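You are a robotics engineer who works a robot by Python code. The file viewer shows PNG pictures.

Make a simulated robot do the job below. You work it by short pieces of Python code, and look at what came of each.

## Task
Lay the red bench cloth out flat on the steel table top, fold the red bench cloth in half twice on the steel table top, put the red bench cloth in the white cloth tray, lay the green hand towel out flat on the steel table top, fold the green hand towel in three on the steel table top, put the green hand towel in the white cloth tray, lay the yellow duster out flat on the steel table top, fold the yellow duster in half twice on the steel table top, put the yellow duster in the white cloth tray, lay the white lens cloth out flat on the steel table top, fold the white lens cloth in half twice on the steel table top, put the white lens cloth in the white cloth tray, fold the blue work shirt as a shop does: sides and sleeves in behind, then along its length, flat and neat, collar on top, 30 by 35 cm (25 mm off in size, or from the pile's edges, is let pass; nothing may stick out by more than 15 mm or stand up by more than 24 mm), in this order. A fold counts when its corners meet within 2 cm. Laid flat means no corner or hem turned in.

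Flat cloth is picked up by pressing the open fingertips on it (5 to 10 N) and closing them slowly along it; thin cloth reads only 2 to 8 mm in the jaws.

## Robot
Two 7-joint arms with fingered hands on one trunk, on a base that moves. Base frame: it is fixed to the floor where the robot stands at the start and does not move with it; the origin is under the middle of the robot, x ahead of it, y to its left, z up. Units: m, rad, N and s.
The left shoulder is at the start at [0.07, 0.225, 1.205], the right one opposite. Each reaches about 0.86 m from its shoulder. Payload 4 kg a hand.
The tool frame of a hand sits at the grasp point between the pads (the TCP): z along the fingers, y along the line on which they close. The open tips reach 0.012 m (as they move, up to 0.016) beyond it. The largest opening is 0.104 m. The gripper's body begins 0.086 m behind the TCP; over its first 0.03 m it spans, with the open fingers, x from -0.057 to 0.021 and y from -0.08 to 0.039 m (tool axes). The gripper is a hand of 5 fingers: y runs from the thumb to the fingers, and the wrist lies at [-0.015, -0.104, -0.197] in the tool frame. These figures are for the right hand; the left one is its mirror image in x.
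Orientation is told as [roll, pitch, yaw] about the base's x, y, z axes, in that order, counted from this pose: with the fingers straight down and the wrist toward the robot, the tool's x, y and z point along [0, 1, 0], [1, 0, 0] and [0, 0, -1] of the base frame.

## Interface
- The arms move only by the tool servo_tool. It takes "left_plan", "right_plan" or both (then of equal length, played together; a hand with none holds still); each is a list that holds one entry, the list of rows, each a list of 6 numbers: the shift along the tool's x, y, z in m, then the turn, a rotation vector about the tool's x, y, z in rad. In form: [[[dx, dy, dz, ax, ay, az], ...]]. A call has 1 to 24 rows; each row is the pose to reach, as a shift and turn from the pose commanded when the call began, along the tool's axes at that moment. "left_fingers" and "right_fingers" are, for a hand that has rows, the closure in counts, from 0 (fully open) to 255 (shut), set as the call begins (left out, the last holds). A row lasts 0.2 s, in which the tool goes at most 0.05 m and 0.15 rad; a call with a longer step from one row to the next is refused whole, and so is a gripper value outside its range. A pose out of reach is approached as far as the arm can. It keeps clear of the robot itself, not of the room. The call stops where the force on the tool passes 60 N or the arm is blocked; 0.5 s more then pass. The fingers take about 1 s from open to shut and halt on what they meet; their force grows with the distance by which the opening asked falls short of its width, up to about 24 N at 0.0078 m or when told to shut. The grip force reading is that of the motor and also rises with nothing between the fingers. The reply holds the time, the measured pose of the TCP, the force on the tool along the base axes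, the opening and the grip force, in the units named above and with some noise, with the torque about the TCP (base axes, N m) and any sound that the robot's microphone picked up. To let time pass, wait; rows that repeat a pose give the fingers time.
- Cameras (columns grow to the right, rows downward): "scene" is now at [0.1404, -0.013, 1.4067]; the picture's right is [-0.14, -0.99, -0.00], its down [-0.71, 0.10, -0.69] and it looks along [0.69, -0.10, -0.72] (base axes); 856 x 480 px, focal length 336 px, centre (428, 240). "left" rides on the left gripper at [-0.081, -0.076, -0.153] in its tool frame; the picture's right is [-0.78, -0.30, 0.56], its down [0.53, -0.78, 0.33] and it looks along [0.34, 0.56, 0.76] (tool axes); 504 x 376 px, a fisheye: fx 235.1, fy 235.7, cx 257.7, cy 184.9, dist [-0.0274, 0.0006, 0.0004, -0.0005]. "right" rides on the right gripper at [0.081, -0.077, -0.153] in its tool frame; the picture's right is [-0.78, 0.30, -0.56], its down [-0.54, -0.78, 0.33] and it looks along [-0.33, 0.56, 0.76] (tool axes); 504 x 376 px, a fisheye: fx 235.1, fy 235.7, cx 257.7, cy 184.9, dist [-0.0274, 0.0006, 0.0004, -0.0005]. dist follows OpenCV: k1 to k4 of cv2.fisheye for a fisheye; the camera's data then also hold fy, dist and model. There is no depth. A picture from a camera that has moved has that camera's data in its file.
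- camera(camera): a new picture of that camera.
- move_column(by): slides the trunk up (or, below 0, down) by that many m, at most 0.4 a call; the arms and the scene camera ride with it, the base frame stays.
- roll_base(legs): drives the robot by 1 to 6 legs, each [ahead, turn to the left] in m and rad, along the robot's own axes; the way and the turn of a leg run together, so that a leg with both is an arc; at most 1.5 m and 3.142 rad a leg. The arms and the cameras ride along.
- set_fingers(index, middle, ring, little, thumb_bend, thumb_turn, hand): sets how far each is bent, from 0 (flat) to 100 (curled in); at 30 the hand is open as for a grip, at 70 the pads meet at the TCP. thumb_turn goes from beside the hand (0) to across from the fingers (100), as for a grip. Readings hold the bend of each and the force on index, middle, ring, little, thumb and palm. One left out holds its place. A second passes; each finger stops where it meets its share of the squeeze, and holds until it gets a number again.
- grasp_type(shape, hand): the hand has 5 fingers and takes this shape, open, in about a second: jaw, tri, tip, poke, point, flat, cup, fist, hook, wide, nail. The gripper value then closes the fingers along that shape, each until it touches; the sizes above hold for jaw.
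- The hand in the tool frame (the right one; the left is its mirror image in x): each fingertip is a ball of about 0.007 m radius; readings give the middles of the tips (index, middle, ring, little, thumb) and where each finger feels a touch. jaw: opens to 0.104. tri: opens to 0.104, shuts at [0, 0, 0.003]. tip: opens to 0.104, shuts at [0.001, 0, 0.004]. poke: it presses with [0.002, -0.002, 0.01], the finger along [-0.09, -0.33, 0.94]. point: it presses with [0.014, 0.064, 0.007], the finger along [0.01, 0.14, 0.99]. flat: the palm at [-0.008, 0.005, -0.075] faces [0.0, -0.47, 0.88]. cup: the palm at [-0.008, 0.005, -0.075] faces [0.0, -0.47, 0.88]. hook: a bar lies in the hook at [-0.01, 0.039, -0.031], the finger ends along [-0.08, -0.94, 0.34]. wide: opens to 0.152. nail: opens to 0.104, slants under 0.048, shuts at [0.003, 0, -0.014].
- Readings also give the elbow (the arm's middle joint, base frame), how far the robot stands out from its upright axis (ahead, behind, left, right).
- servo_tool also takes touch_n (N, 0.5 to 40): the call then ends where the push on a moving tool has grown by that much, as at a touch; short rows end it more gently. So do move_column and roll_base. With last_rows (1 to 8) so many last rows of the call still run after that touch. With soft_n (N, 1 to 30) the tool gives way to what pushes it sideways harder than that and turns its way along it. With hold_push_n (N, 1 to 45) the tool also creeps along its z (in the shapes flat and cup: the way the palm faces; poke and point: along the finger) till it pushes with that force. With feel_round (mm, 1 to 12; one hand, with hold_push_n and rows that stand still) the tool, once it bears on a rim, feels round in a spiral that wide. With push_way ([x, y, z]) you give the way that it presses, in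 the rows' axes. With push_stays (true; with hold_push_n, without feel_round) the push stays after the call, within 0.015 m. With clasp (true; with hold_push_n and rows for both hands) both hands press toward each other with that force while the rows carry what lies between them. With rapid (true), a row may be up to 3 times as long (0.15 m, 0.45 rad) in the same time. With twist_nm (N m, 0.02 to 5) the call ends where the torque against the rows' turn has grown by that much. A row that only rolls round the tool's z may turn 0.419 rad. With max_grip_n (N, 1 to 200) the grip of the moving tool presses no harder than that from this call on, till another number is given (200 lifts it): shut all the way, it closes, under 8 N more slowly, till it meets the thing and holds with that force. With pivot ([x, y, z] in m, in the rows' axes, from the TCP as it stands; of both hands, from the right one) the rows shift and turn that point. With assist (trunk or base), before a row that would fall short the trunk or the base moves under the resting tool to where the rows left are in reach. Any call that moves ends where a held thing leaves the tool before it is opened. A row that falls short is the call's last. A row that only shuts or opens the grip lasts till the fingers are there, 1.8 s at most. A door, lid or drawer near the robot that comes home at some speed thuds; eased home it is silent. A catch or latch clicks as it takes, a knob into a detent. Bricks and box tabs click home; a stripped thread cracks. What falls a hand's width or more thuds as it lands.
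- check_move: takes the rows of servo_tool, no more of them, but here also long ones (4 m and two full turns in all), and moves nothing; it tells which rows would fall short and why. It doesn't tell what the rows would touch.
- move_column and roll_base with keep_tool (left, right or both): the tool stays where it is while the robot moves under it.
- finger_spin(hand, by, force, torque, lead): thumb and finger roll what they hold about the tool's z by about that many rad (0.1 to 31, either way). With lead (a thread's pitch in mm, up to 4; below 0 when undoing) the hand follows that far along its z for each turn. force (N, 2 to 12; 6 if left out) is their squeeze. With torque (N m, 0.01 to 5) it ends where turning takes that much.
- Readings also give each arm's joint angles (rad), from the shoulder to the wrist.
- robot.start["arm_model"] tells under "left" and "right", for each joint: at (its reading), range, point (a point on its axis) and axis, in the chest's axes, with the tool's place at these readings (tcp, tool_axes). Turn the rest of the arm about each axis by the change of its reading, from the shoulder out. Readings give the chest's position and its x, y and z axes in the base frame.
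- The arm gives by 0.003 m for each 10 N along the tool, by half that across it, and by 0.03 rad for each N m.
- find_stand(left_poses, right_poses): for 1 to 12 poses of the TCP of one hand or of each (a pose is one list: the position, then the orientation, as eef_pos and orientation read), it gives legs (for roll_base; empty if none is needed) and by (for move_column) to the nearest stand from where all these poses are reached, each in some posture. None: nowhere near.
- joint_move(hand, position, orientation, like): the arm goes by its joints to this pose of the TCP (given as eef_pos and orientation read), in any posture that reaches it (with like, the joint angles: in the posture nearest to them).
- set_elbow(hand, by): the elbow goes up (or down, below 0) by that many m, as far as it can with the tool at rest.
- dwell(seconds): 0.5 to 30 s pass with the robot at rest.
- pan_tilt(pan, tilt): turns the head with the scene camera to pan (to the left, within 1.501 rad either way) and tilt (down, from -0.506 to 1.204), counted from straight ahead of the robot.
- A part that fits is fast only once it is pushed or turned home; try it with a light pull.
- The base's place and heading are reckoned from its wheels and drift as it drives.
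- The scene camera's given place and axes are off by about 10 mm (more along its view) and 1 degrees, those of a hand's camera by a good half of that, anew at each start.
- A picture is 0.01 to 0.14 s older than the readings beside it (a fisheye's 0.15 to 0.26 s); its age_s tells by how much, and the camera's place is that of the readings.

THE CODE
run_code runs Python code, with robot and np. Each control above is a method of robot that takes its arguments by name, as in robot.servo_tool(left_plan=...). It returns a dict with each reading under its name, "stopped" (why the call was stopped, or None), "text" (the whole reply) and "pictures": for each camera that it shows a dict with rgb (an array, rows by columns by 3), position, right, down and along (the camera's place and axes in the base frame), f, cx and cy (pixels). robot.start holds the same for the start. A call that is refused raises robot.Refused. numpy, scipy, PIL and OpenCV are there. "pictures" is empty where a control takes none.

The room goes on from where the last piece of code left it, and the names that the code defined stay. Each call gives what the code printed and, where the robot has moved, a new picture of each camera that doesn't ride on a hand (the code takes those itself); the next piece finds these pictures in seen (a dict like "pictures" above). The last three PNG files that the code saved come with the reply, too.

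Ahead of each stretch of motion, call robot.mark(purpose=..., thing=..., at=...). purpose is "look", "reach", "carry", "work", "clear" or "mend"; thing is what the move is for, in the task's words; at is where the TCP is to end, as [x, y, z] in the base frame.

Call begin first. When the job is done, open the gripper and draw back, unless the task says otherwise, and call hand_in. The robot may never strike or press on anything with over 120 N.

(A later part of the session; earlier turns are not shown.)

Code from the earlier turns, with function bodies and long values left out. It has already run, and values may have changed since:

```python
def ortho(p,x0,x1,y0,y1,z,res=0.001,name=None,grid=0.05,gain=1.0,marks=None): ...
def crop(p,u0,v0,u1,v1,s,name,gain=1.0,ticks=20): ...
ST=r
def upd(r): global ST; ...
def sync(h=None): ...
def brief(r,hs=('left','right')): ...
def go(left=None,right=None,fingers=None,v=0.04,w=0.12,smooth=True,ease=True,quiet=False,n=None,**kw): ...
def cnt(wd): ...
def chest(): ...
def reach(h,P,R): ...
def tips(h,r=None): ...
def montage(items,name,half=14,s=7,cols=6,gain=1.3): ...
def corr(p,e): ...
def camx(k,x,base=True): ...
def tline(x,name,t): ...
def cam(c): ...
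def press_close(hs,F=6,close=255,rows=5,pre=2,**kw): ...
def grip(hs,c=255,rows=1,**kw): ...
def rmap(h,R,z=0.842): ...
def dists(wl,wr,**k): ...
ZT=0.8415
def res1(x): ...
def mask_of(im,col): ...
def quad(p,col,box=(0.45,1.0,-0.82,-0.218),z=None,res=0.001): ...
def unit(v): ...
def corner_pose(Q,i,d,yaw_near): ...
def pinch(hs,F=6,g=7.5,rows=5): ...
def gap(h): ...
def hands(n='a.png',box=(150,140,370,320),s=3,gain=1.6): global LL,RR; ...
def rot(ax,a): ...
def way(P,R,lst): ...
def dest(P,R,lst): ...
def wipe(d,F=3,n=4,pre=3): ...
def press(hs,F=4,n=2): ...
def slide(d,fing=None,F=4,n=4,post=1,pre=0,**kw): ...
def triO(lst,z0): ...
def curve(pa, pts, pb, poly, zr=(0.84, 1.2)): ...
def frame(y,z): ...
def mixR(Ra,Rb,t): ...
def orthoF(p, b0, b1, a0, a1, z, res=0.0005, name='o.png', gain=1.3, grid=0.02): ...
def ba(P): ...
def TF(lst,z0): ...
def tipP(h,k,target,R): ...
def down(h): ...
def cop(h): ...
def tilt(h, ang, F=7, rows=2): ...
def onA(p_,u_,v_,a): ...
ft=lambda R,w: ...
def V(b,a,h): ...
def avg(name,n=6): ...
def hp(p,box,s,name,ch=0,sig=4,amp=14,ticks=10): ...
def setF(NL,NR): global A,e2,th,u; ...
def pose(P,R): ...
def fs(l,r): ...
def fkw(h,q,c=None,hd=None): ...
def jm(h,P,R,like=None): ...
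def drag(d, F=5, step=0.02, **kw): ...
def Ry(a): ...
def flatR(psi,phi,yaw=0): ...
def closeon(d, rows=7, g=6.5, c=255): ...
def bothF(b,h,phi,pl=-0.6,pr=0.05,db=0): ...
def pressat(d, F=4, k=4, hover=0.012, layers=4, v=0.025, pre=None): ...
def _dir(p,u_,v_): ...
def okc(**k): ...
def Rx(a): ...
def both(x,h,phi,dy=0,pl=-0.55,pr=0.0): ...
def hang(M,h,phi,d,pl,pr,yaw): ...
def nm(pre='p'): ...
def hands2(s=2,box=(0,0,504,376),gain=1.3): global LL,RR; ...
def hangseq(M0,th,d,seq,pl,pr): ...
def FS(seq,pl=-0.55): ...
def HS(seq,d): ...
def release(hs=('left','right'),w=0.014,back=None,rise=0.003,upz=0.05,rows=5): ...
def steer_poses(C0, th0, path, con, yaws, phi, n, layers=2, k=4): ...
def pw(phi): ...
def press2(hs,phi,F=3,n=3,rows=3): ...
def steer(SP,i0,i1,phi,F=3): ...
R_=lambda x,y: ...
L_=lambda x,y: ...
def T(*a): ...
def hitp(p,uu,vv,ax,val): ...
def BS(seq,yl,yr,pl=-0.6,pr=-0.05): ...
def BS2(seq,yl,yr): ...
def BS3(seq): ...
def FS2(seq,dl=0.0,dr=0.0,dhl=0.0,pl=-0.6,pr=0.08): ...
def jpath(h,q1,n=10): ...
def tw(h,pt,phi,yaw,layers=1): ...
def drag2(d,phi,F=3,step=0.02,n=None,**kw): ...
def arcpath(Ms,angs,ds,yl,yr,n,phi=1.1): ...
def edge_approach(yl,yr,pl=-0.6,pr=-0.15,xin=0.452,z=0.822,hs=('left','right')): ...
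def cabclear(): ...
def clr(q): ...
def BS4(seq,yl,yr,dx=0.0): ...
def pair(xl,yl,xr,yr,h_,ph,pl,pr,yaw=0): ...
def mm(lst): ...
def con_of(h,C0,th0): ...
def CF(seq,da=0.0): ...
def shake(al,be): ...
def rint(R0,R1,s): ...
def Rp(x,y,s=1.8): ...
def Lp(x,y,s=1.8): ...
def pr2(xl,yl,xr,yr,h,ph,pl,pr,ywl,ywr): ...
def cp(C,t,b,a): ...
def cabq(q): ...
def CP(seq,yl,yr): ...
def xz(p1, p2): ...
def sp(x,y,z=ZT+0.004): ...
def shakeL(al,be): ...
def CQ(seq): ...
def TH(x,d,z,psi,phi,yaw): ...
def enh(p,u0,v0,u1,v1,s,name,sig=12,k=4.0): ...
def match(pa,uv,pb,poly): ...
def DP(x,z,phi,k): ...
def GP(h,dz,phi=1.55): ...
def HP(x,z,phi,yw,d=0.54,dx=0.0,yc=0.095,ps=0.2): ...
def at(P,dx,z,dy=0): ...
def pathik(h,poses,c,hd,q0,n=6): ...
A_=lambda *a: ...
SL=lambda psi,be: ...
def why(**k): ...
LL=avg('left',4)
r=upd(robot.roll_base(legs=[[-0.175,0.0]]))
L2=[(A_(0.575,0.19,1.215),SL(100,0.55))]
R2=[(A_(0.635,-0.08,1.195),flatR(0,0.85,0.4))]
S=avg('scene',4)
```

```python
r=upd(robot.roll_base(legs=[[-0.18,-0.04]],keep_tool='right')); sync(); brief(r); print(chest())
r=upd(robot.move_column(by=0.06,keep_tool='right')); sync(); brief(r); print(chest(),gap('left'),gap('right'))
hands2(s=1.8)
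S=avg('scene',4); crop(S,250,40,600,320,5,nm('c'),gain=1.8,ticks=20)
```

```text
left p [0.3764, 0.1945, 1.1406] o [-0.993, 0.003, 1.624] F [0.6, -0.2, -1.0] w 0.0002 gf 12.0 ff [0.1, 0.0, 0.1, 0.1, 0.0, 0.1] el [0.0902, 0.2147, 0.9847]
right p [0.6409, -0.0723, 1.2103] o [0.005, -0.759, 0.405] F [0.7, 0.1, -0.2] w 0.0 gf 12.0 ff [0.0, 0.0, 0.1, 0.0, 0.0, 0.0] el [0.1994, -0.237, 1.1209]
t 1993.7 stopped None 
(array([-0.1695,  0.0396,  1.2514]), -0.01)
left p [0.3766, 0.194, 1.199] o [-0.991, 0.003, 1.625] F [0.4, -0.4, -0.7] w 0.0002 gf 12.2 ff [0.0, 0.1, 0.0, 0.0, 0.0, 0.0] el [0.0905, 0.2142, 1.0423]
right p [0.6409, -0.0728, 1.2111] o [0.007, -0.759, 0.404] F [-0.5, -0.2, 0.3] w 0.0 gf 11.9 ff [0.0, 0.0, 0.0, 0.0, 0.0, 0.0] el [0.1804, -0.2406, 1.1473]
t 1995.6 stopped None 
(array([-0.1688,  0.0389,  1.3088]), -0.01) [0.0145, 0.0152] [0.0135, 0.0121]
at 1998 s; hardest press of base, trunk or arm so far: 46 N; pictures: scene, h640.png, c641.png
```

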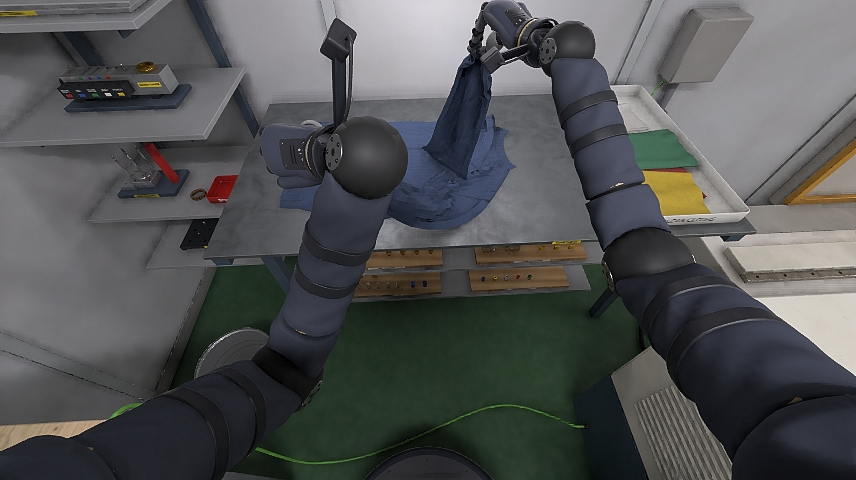

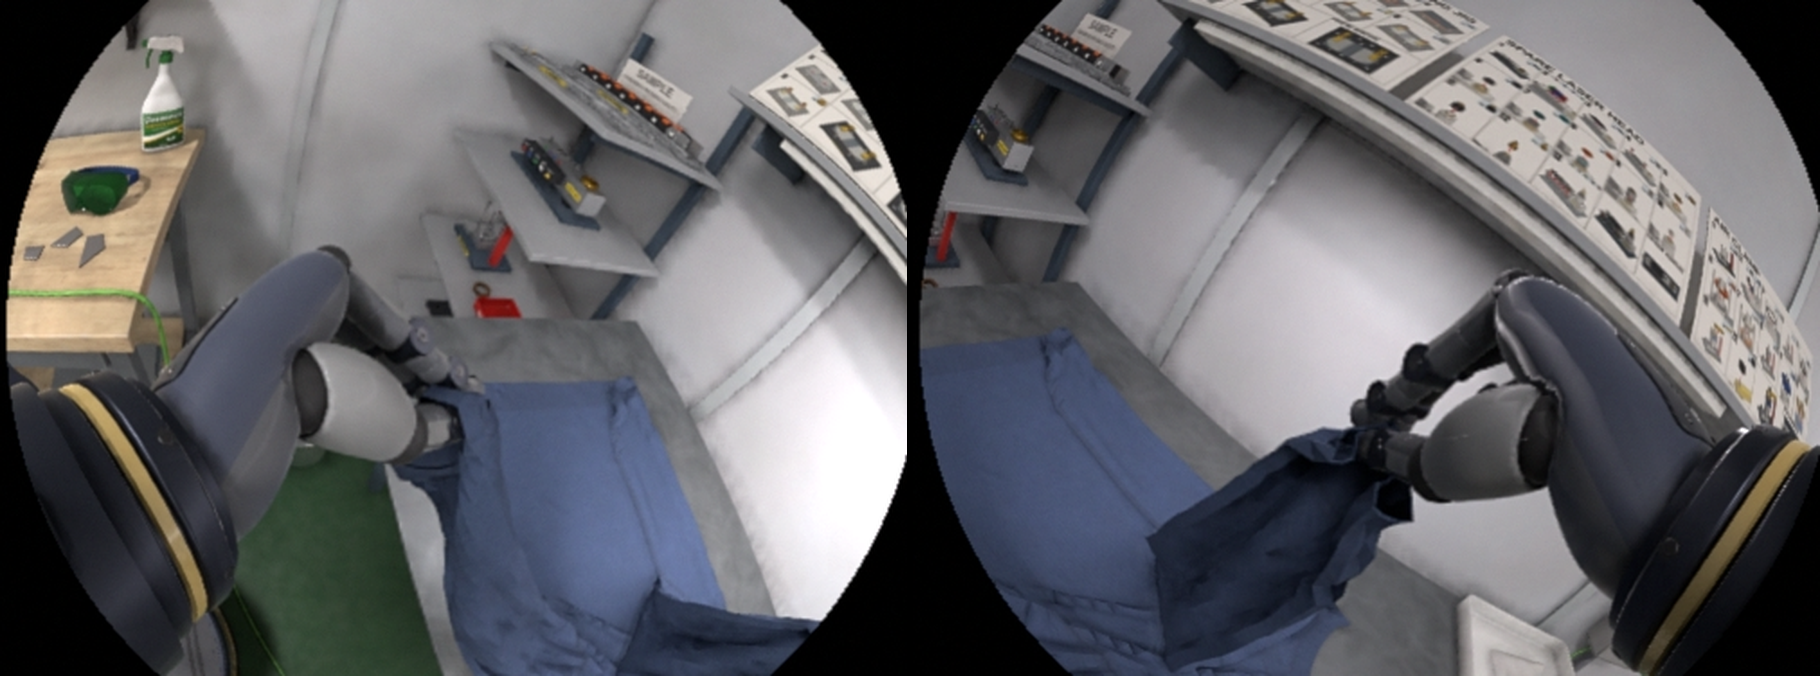

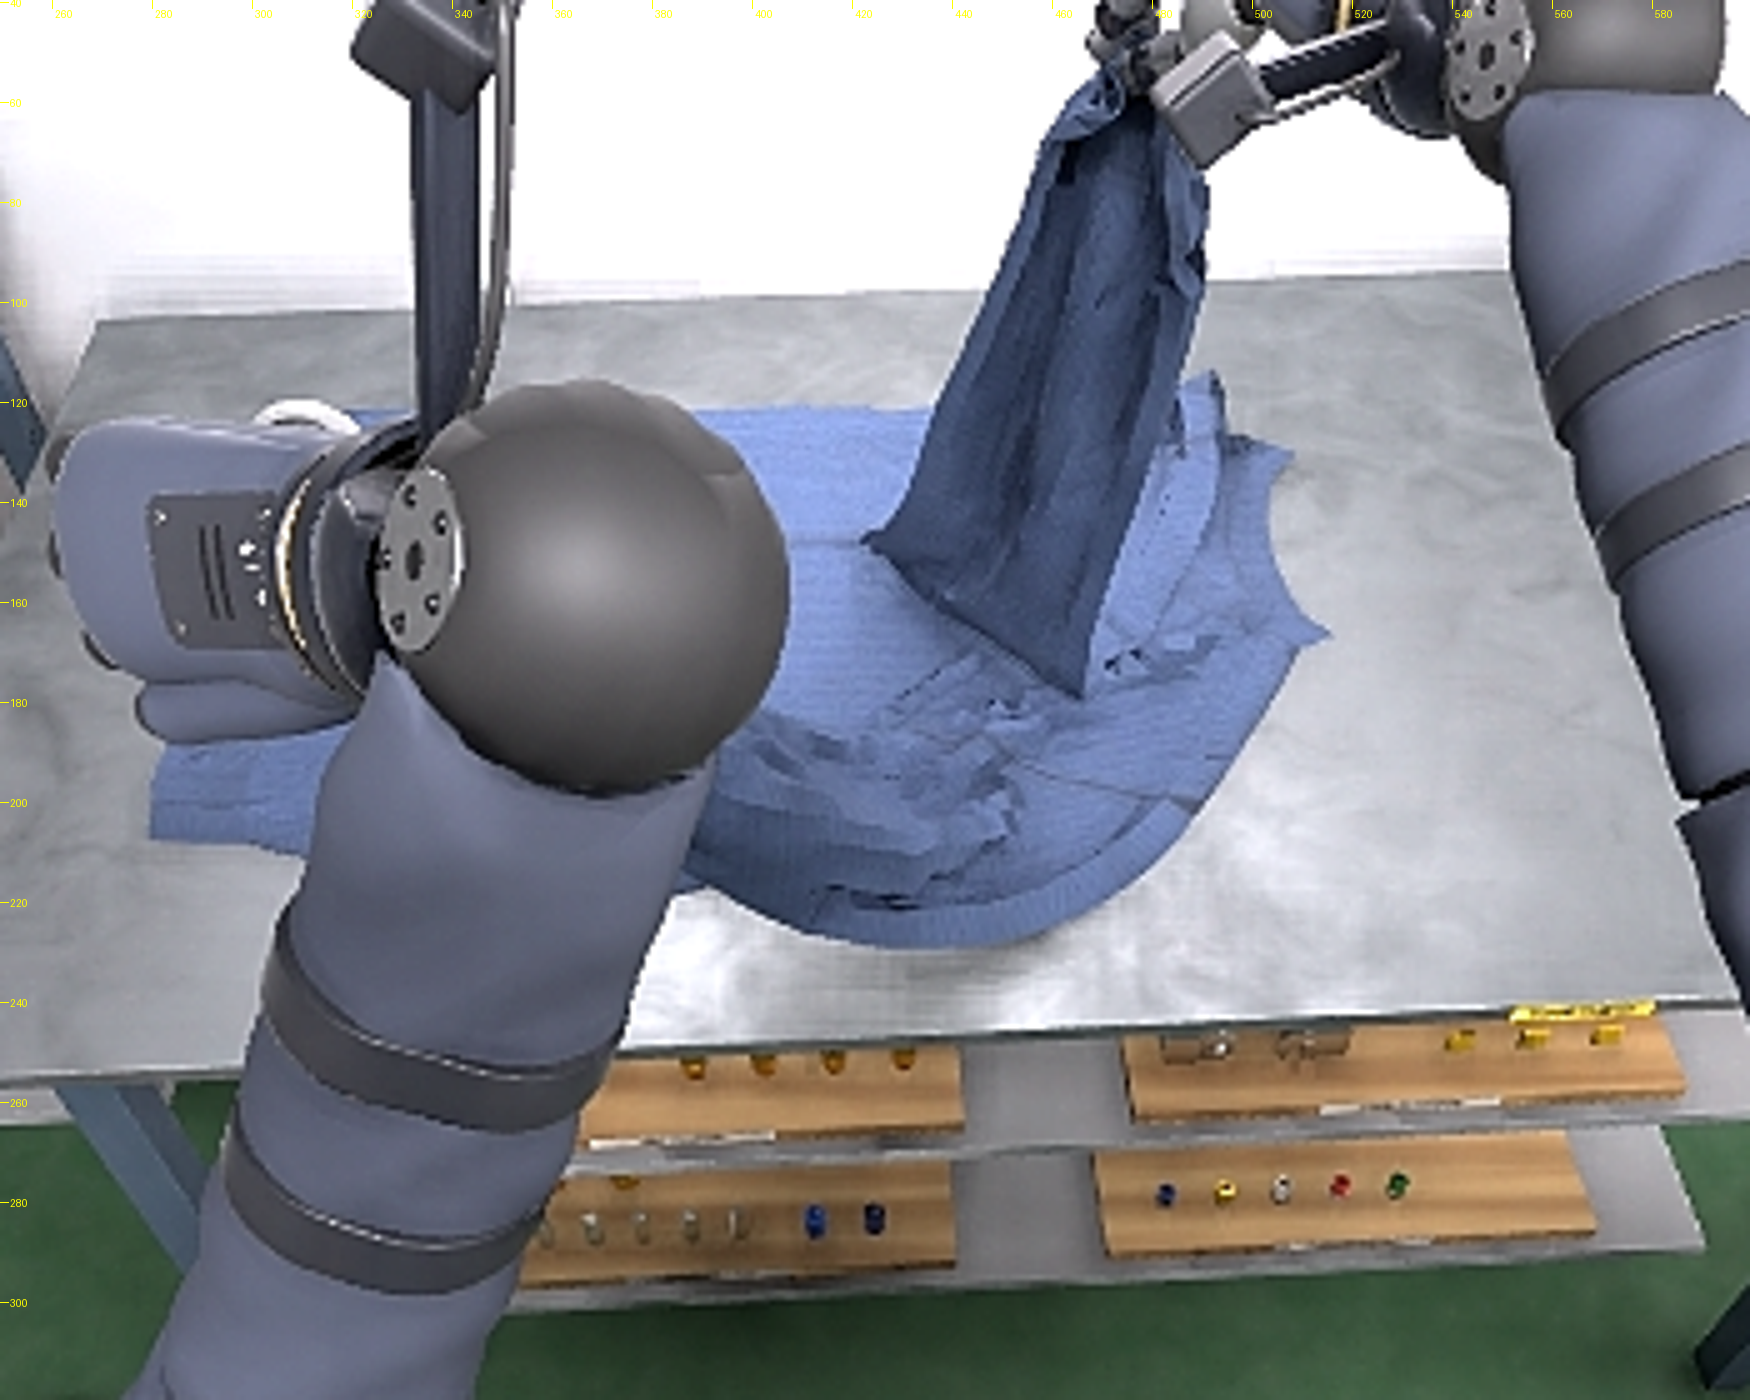

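```python
for psi,be,P in ((50,0.6,(0.36,0.0,1.2)),(60,0.5,(0.36,0.0,1.2)),(40,0.6,(0.35,-0.01,1.2)),(45,0.4,(0.34,-0.01,1.19)),(30,0.6,(0.34,-0.01,1.19))):
    L2=[(A_(*P),SL(psi,be))]
    R2=[(A_(0.585,-0.115,1.155),flatR(0,0.9,0.75))]
    print(psi,be,P,why(left=L2,right=R2))
```

```text
50 0.6 (0.36, 0.0, 1.2) []
60 0.5 (0.36, 0.0, 1.2) []
40 0.6 (0.35, -0.01, 1.2) []
45 0.4 (0.34, -0.01, 1.19) []
30 0.6 (0.34, -0.01, 1.19) []
at 1998 s; hardest press of base, trunk or arm so far: 46 N; pictures: scene
```

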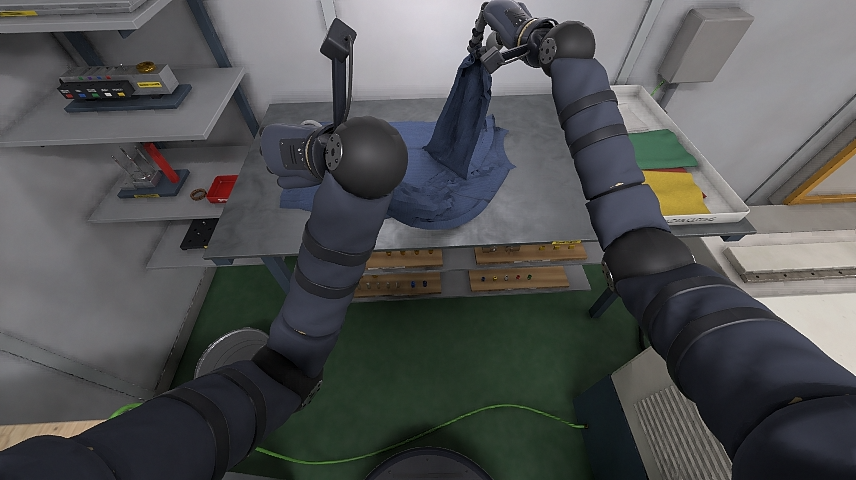

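```python
L2=[(A_(0.345,0.10,1.20),SL(70,0.55)),(A_(0.335,0.0,1.19),SL(45,0.5))]
R2=[(A_(0.61,-0.10,1.185),flatR(0,0.87,0.62)),(A_(0.59,-0.115,1.16),flatR(0,0.9,0.75))]
print(why(left=L2,right=R2))
if okc(left=L2,right=R2): go(left=L2,right=R2,v=0.025,w=0.1)
print(gap('left'),gap('right'),ST['left_joint angles'])
hands2(s=1.8)
S=avg('scene',4); crop(S,250,40,600,320,5,nm('c'),gain=1.8,ticks=20)
```

```text
[]
left p [0.3333, -0.0029, 1.1917] o [-1.072, -0.006, 0.786] F [0.1, 0.8, 0.7] w 0.0002 gf 12.1 ff [0.0, 0.1, 0.1, 0.0, 0.1, 0.1] el [0.0768, 0.2367, 1.0309]
right p [0.5913, -0.1149, 1.1592] o [0.0, -0.667, 0.749] F [0.6, -0.9, -1.1] w 0.0 gf 11.8 ff [0.1, 0.0, 0.0, 0.0, 0.0, 0.0] el [0.1601, -0.2986, 1.1434]
t 2000.7 stopped None 
[0.0145, 0.0152] [0.0135, 0.0121] [0.513, -0.026, -0.845, 2.244, -0.456, -1.717, 1.85]
at 2002 s; hardest press of base, trunk or arm so far: 46 N; pictures: scene, h642.png, c643.png
```

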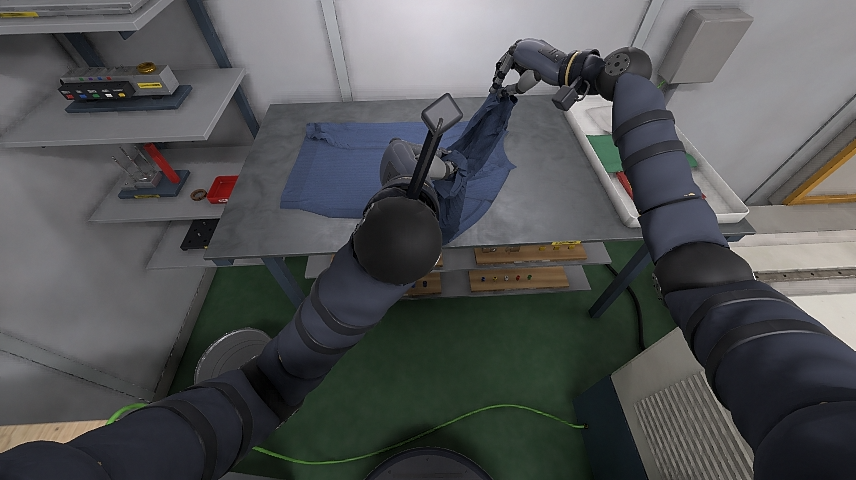

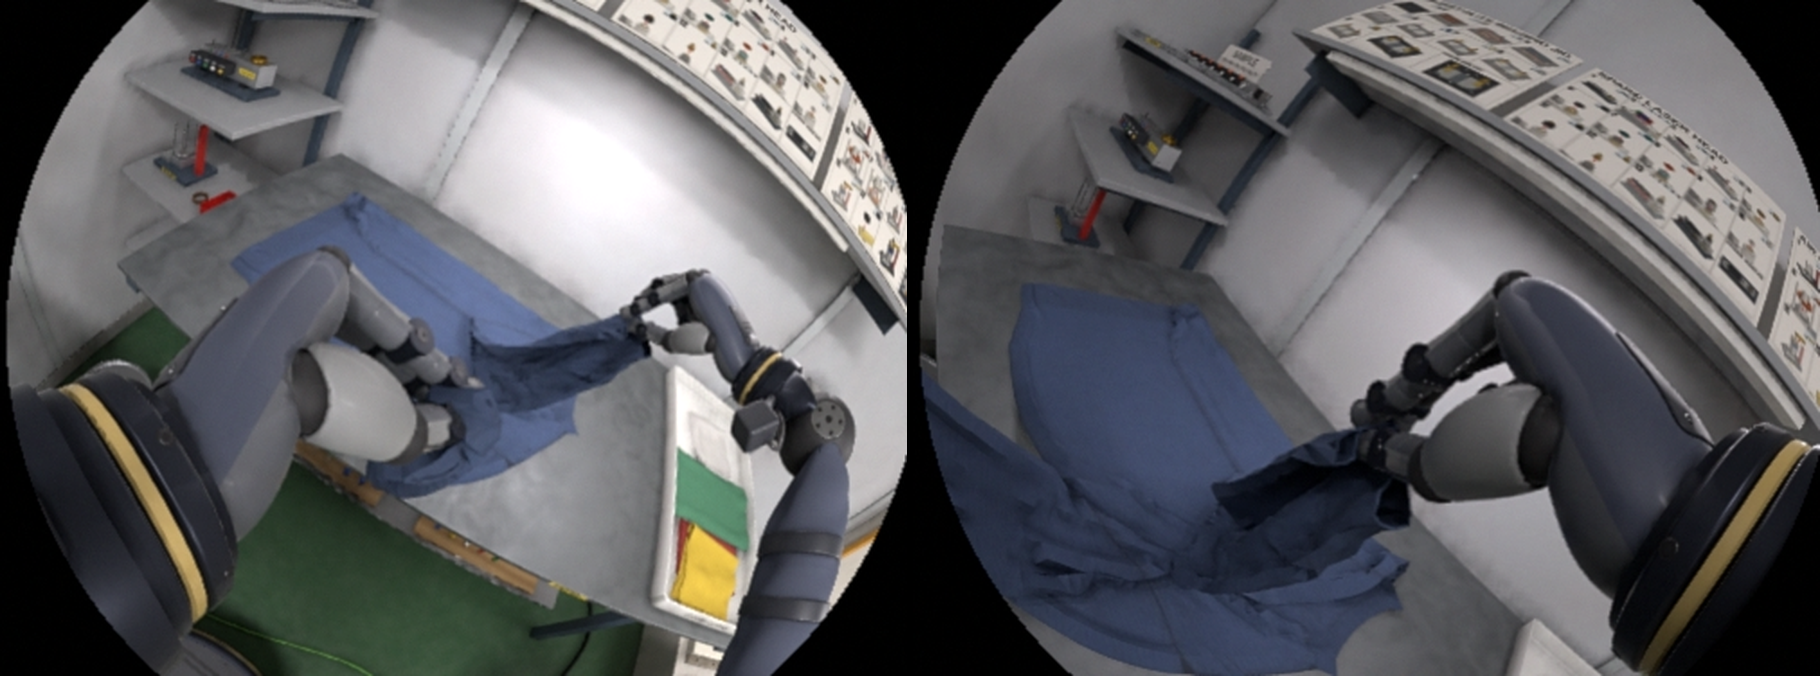

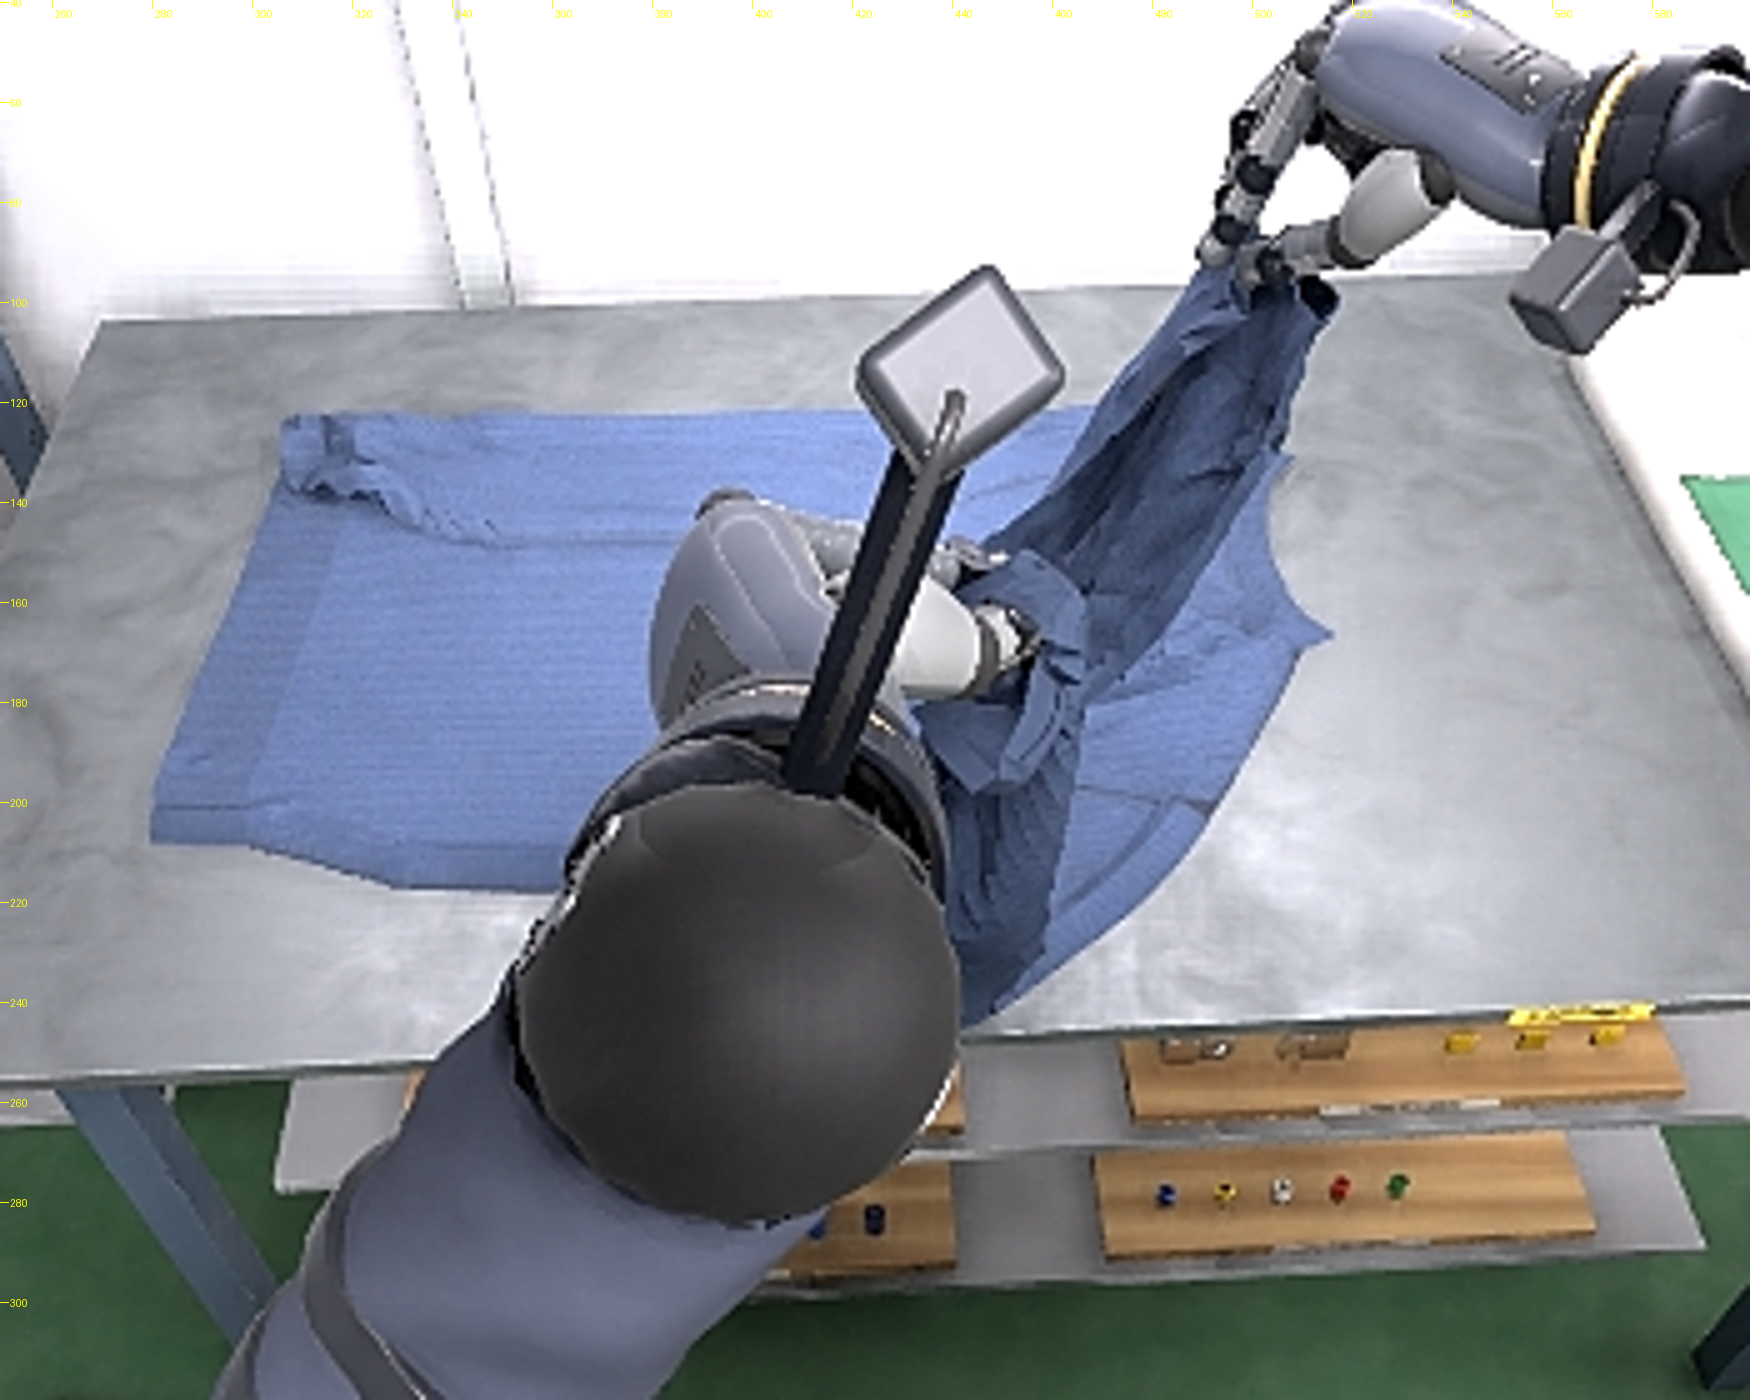

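```python
RR=avg('right',5); LL=avg('left',5)
crop(RR,0,140,300,376,5,nm('c'),gain=2.6,ticks=20)
crop(LL,160,150,380,300,6,nm('c'),gain=2.2,ticks=20)
ortho(RR,0.40,1.0,-0.32,0.45,ZT+0.003,res=0.0008,name=nm('o'),gain=2.8)
```

```text
at 2002 s; hardest press of base, trunk or arm so far: 46 N; pictures: c644.png, c645.png, o646.png
```

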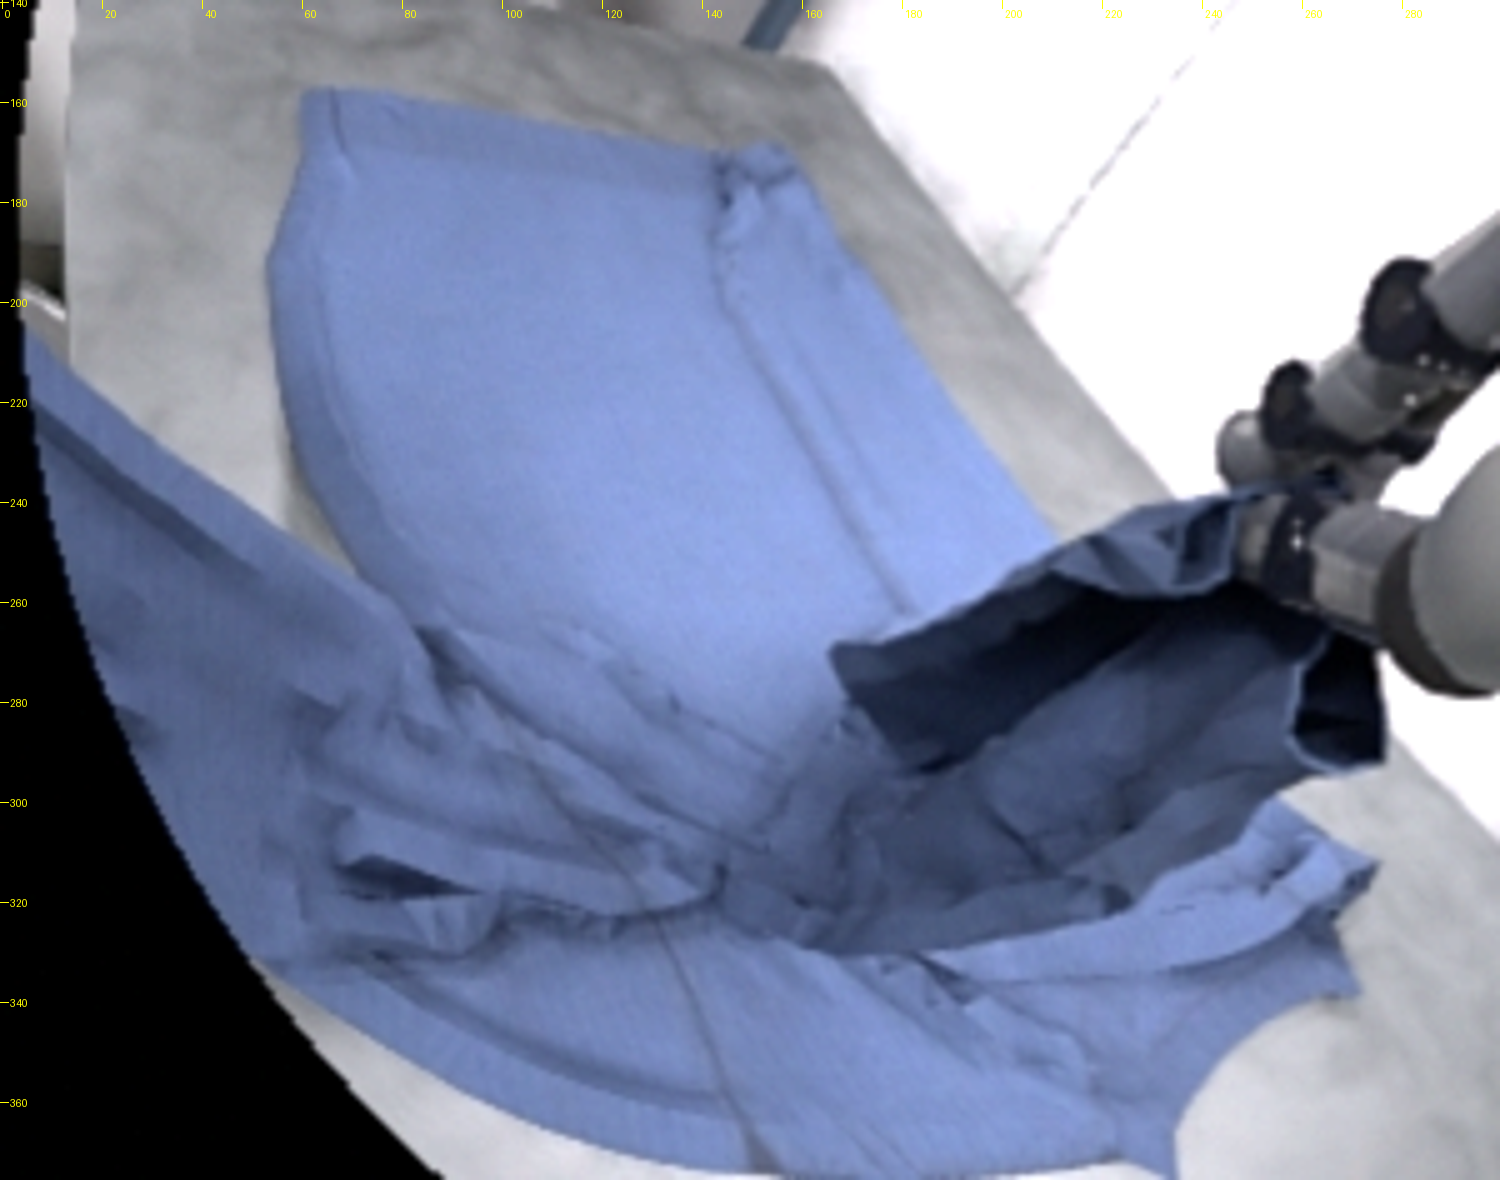

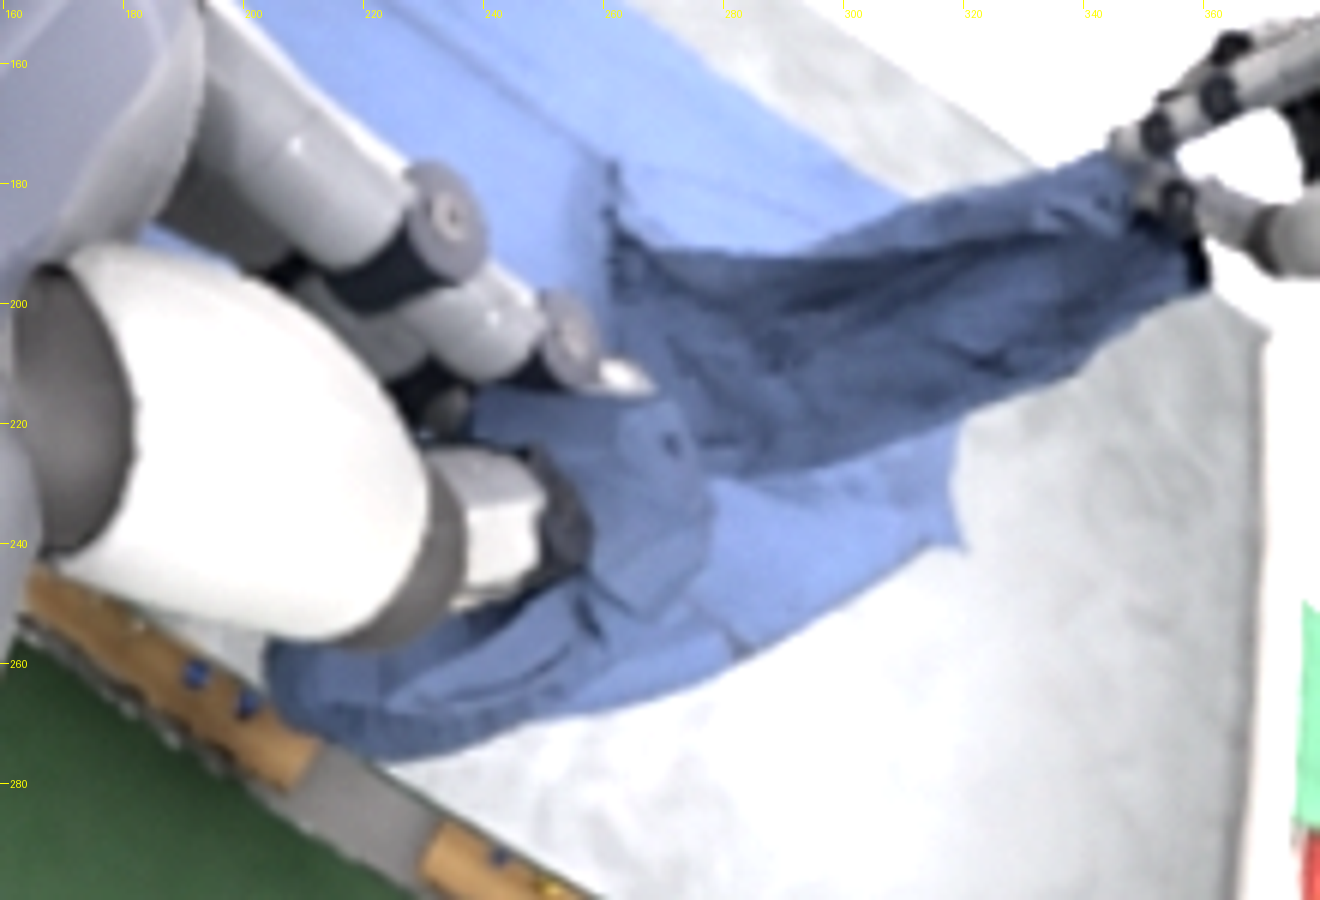

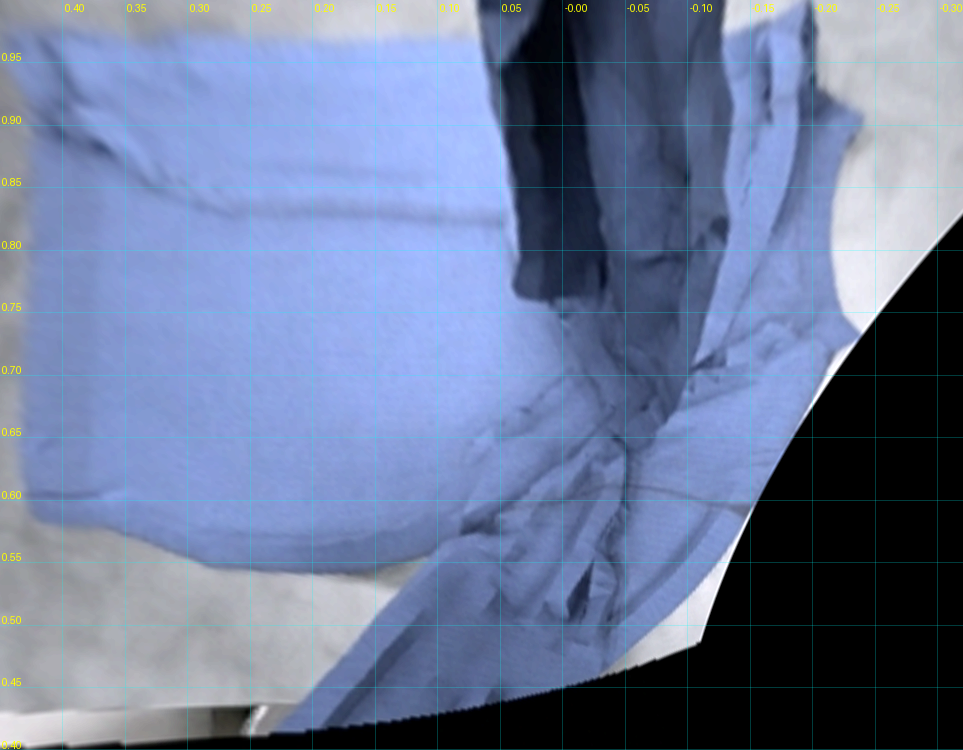

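```python
L2=[(A_(0.265,-0.03,1.06),SL(45,0.6)),(A_(0.23,-0.06,0.92),SL(45,0.75)),(A_(0.30,-0.08,0.77),SL(45,0.95))]
print(why(left=L2))
robot.mark(purpose='mend',thing='blue work shirt (let near sleeve hang flat again)',at=[0.30,-0.08,0.77])
if okc(left=L2): go(left=L2,v=0.03,w=0.1)
print(gap('left'),gap('right'),ST['left_joint angles'])
hands2(s=1.8)
S=avg('scene',4); crop(S,250,40,600,340,4,nm('c'),gain=1.8,ticks=20)
```

```text
[]
left p [0.3023, -0.0781, 0.7729] o [-0.622, -0.003, 0.784] F [0.0, -0.2, 0.5] w 0.0002 gf 11.7 ff [0.1, 0.0, 0.1, 0.1, 0.1, 0.0] el [0.0318, 0.2173, 1.0109]
t 2006.2 stopped None 
[0.0145, 0.0141] [0.0135, 0.0121] [0.387, -0.082, -1.318, 1.155, -0.532, -1.265, 2.473]
at 2008 s; hardest press of base, trunk or arm so far: 46 N; pictures: scene, h647.png, c648.png
```

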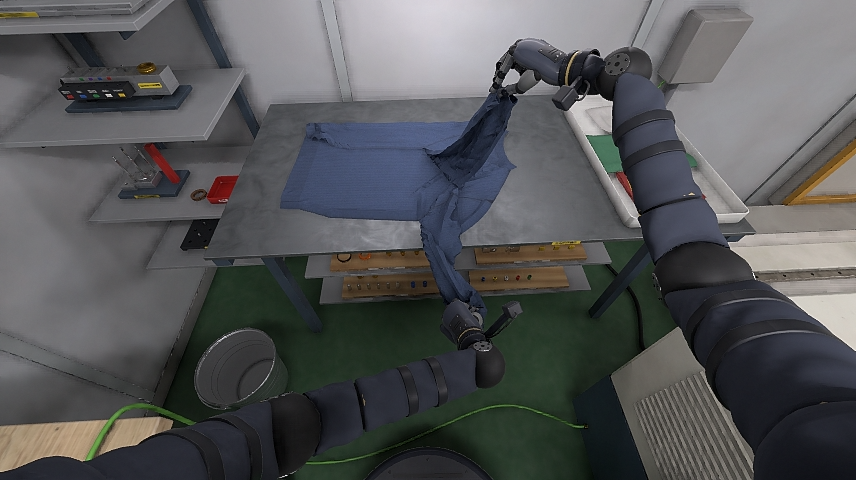

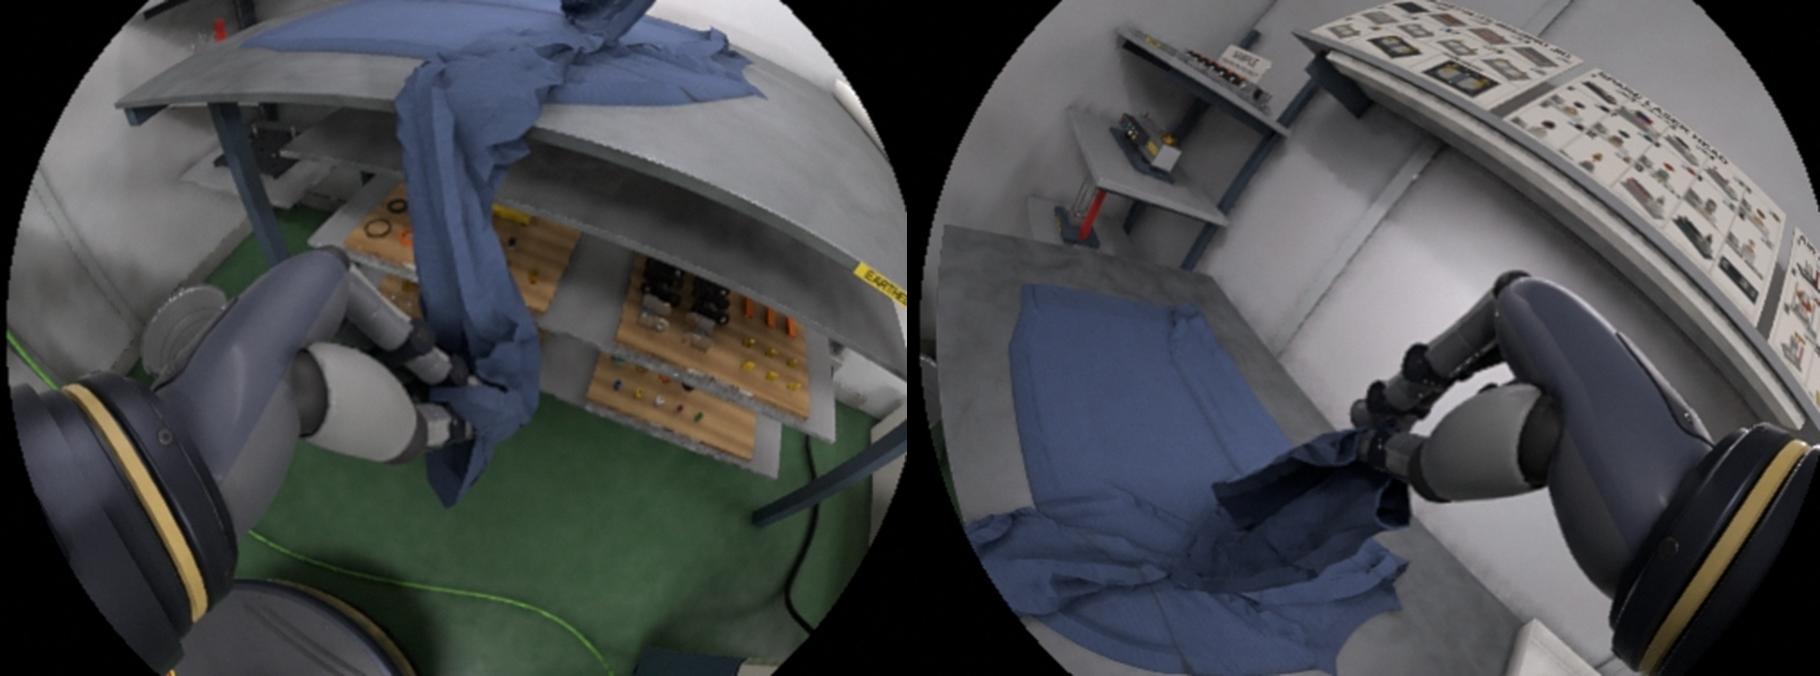

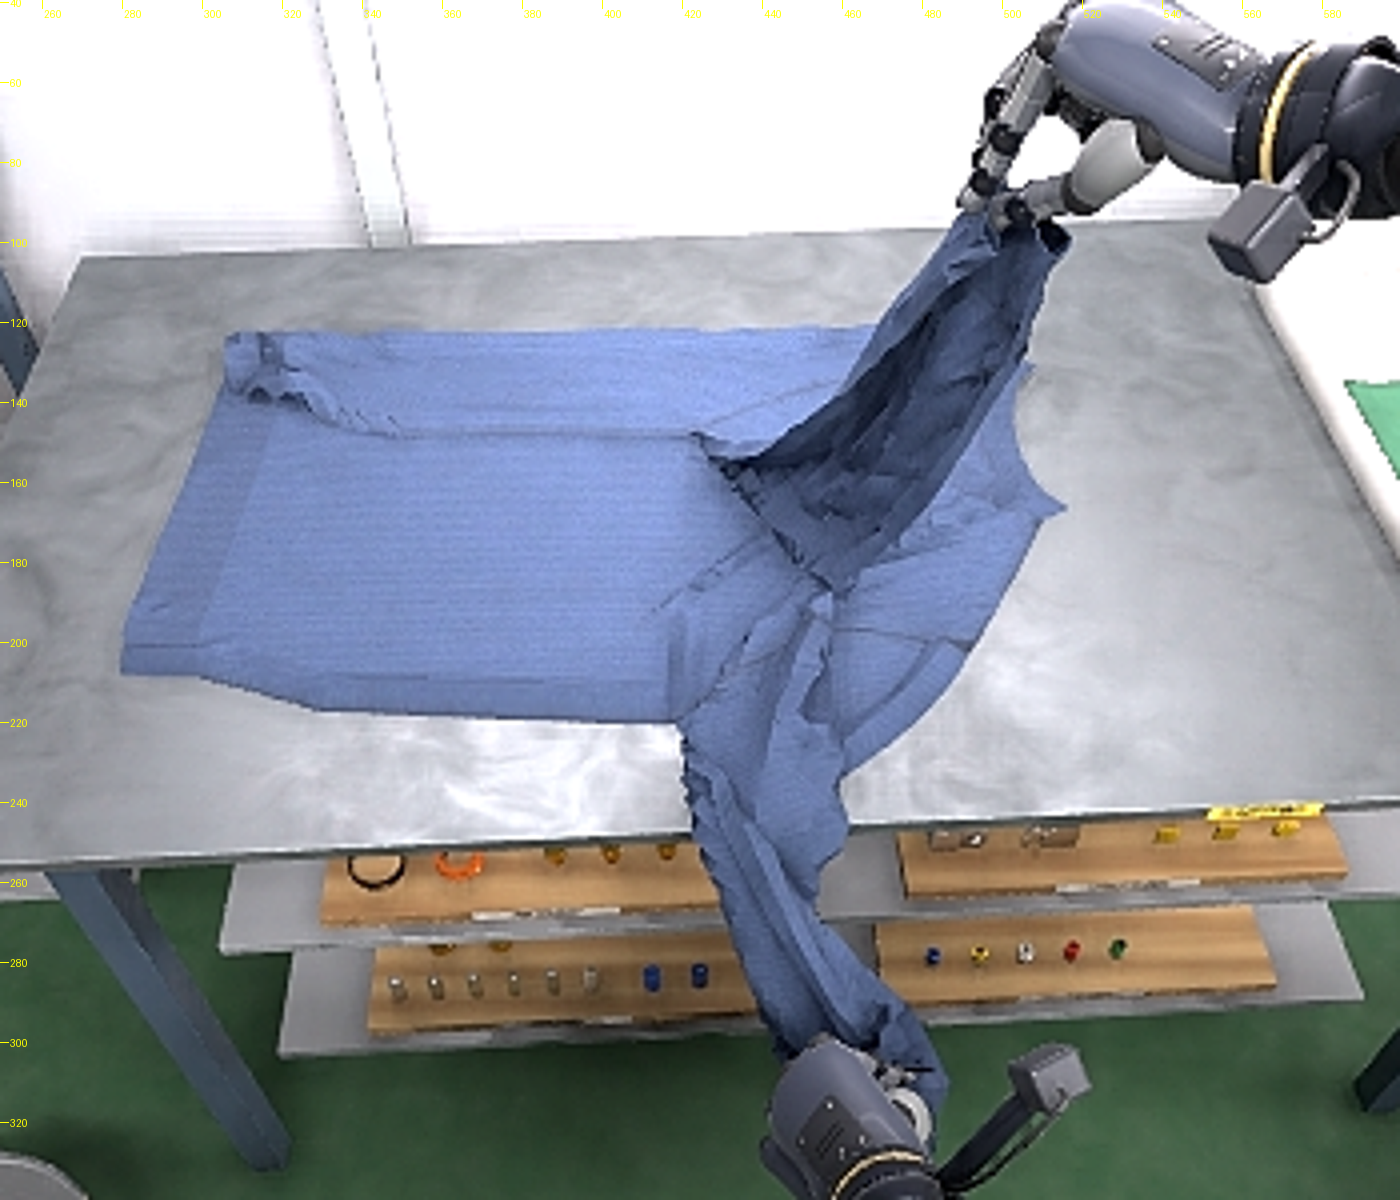

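```python
robot.mark(purpose='clear',thing='blue work shirt (near cuff)',at=[0.33,0.28,1.08])
release(hs=('left',),w=0.06,rise=0.0,rows=4)
L2=[(A_(0.27,-0.02,0.87),SL(40,0.85)),(A_(0.30,0.14,1.0),SL(22,0.5)),(A_(0.33,0.24,1.07),SL(8,0.3))]
R2=[(A_(0.598,-0.07,1.158),flatR(0,0.93,0.75)),(A_(0.606,-0.01,1.152),flatR(0,0.97,0.75)),(A_(0.615,0.05,1.145),flatR(0,1.0,0.75))]
print(why(left=L2,right=R2))
if okc(left=L2,right=R2): go(left=L2,right=R2,v=0.035,w=0.12,fingers={'left':cnt(0.07)})
print(gap('left'),gap('right'),ST['left_joint angles'],ST['right_joint angles'])
S=avg('scene',4); crop(S,250,40,600,340,4,nm('c'),gain=1.8,ticks=20)
```

```text
[[0.0755, 0.0753]]
[]
left p [0.3271, 0.241, 1.0681] o [-1.273, 0.001, 0.143] F [-0.1, 1.0, 0.2] w 0.0694 gf 0.0 ff [0.0, 0.0, 0.0, 0.0, 0.0, 0.1] el [-0.0581, 0.5719, 1.2019]
right p [0.613, 0.0497, 1.1471] o [-0.005, -0.575, 0.755] F [-0.4, 0.6, -0.3] w 0.0 gf 12.1 ff [0.0, 0.0, 0.0, 0.0, 0.0, 0.0] el [0.1977, -0.1966, 1.1769]
t 2014.5 stopped None 
[0.0855, 0.0857] [0.0135, 0.0121] [0.216, 1.262, -0.688, 1.974, -0.202, 0.141, 2.649] [1.093, 0.058, -0.532, 0.915, 1.028, -0.761, -0.518]
at 2017 s; hardest press of base, trunk or arm so far: 46 N; pictures: scene, c649.png
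```

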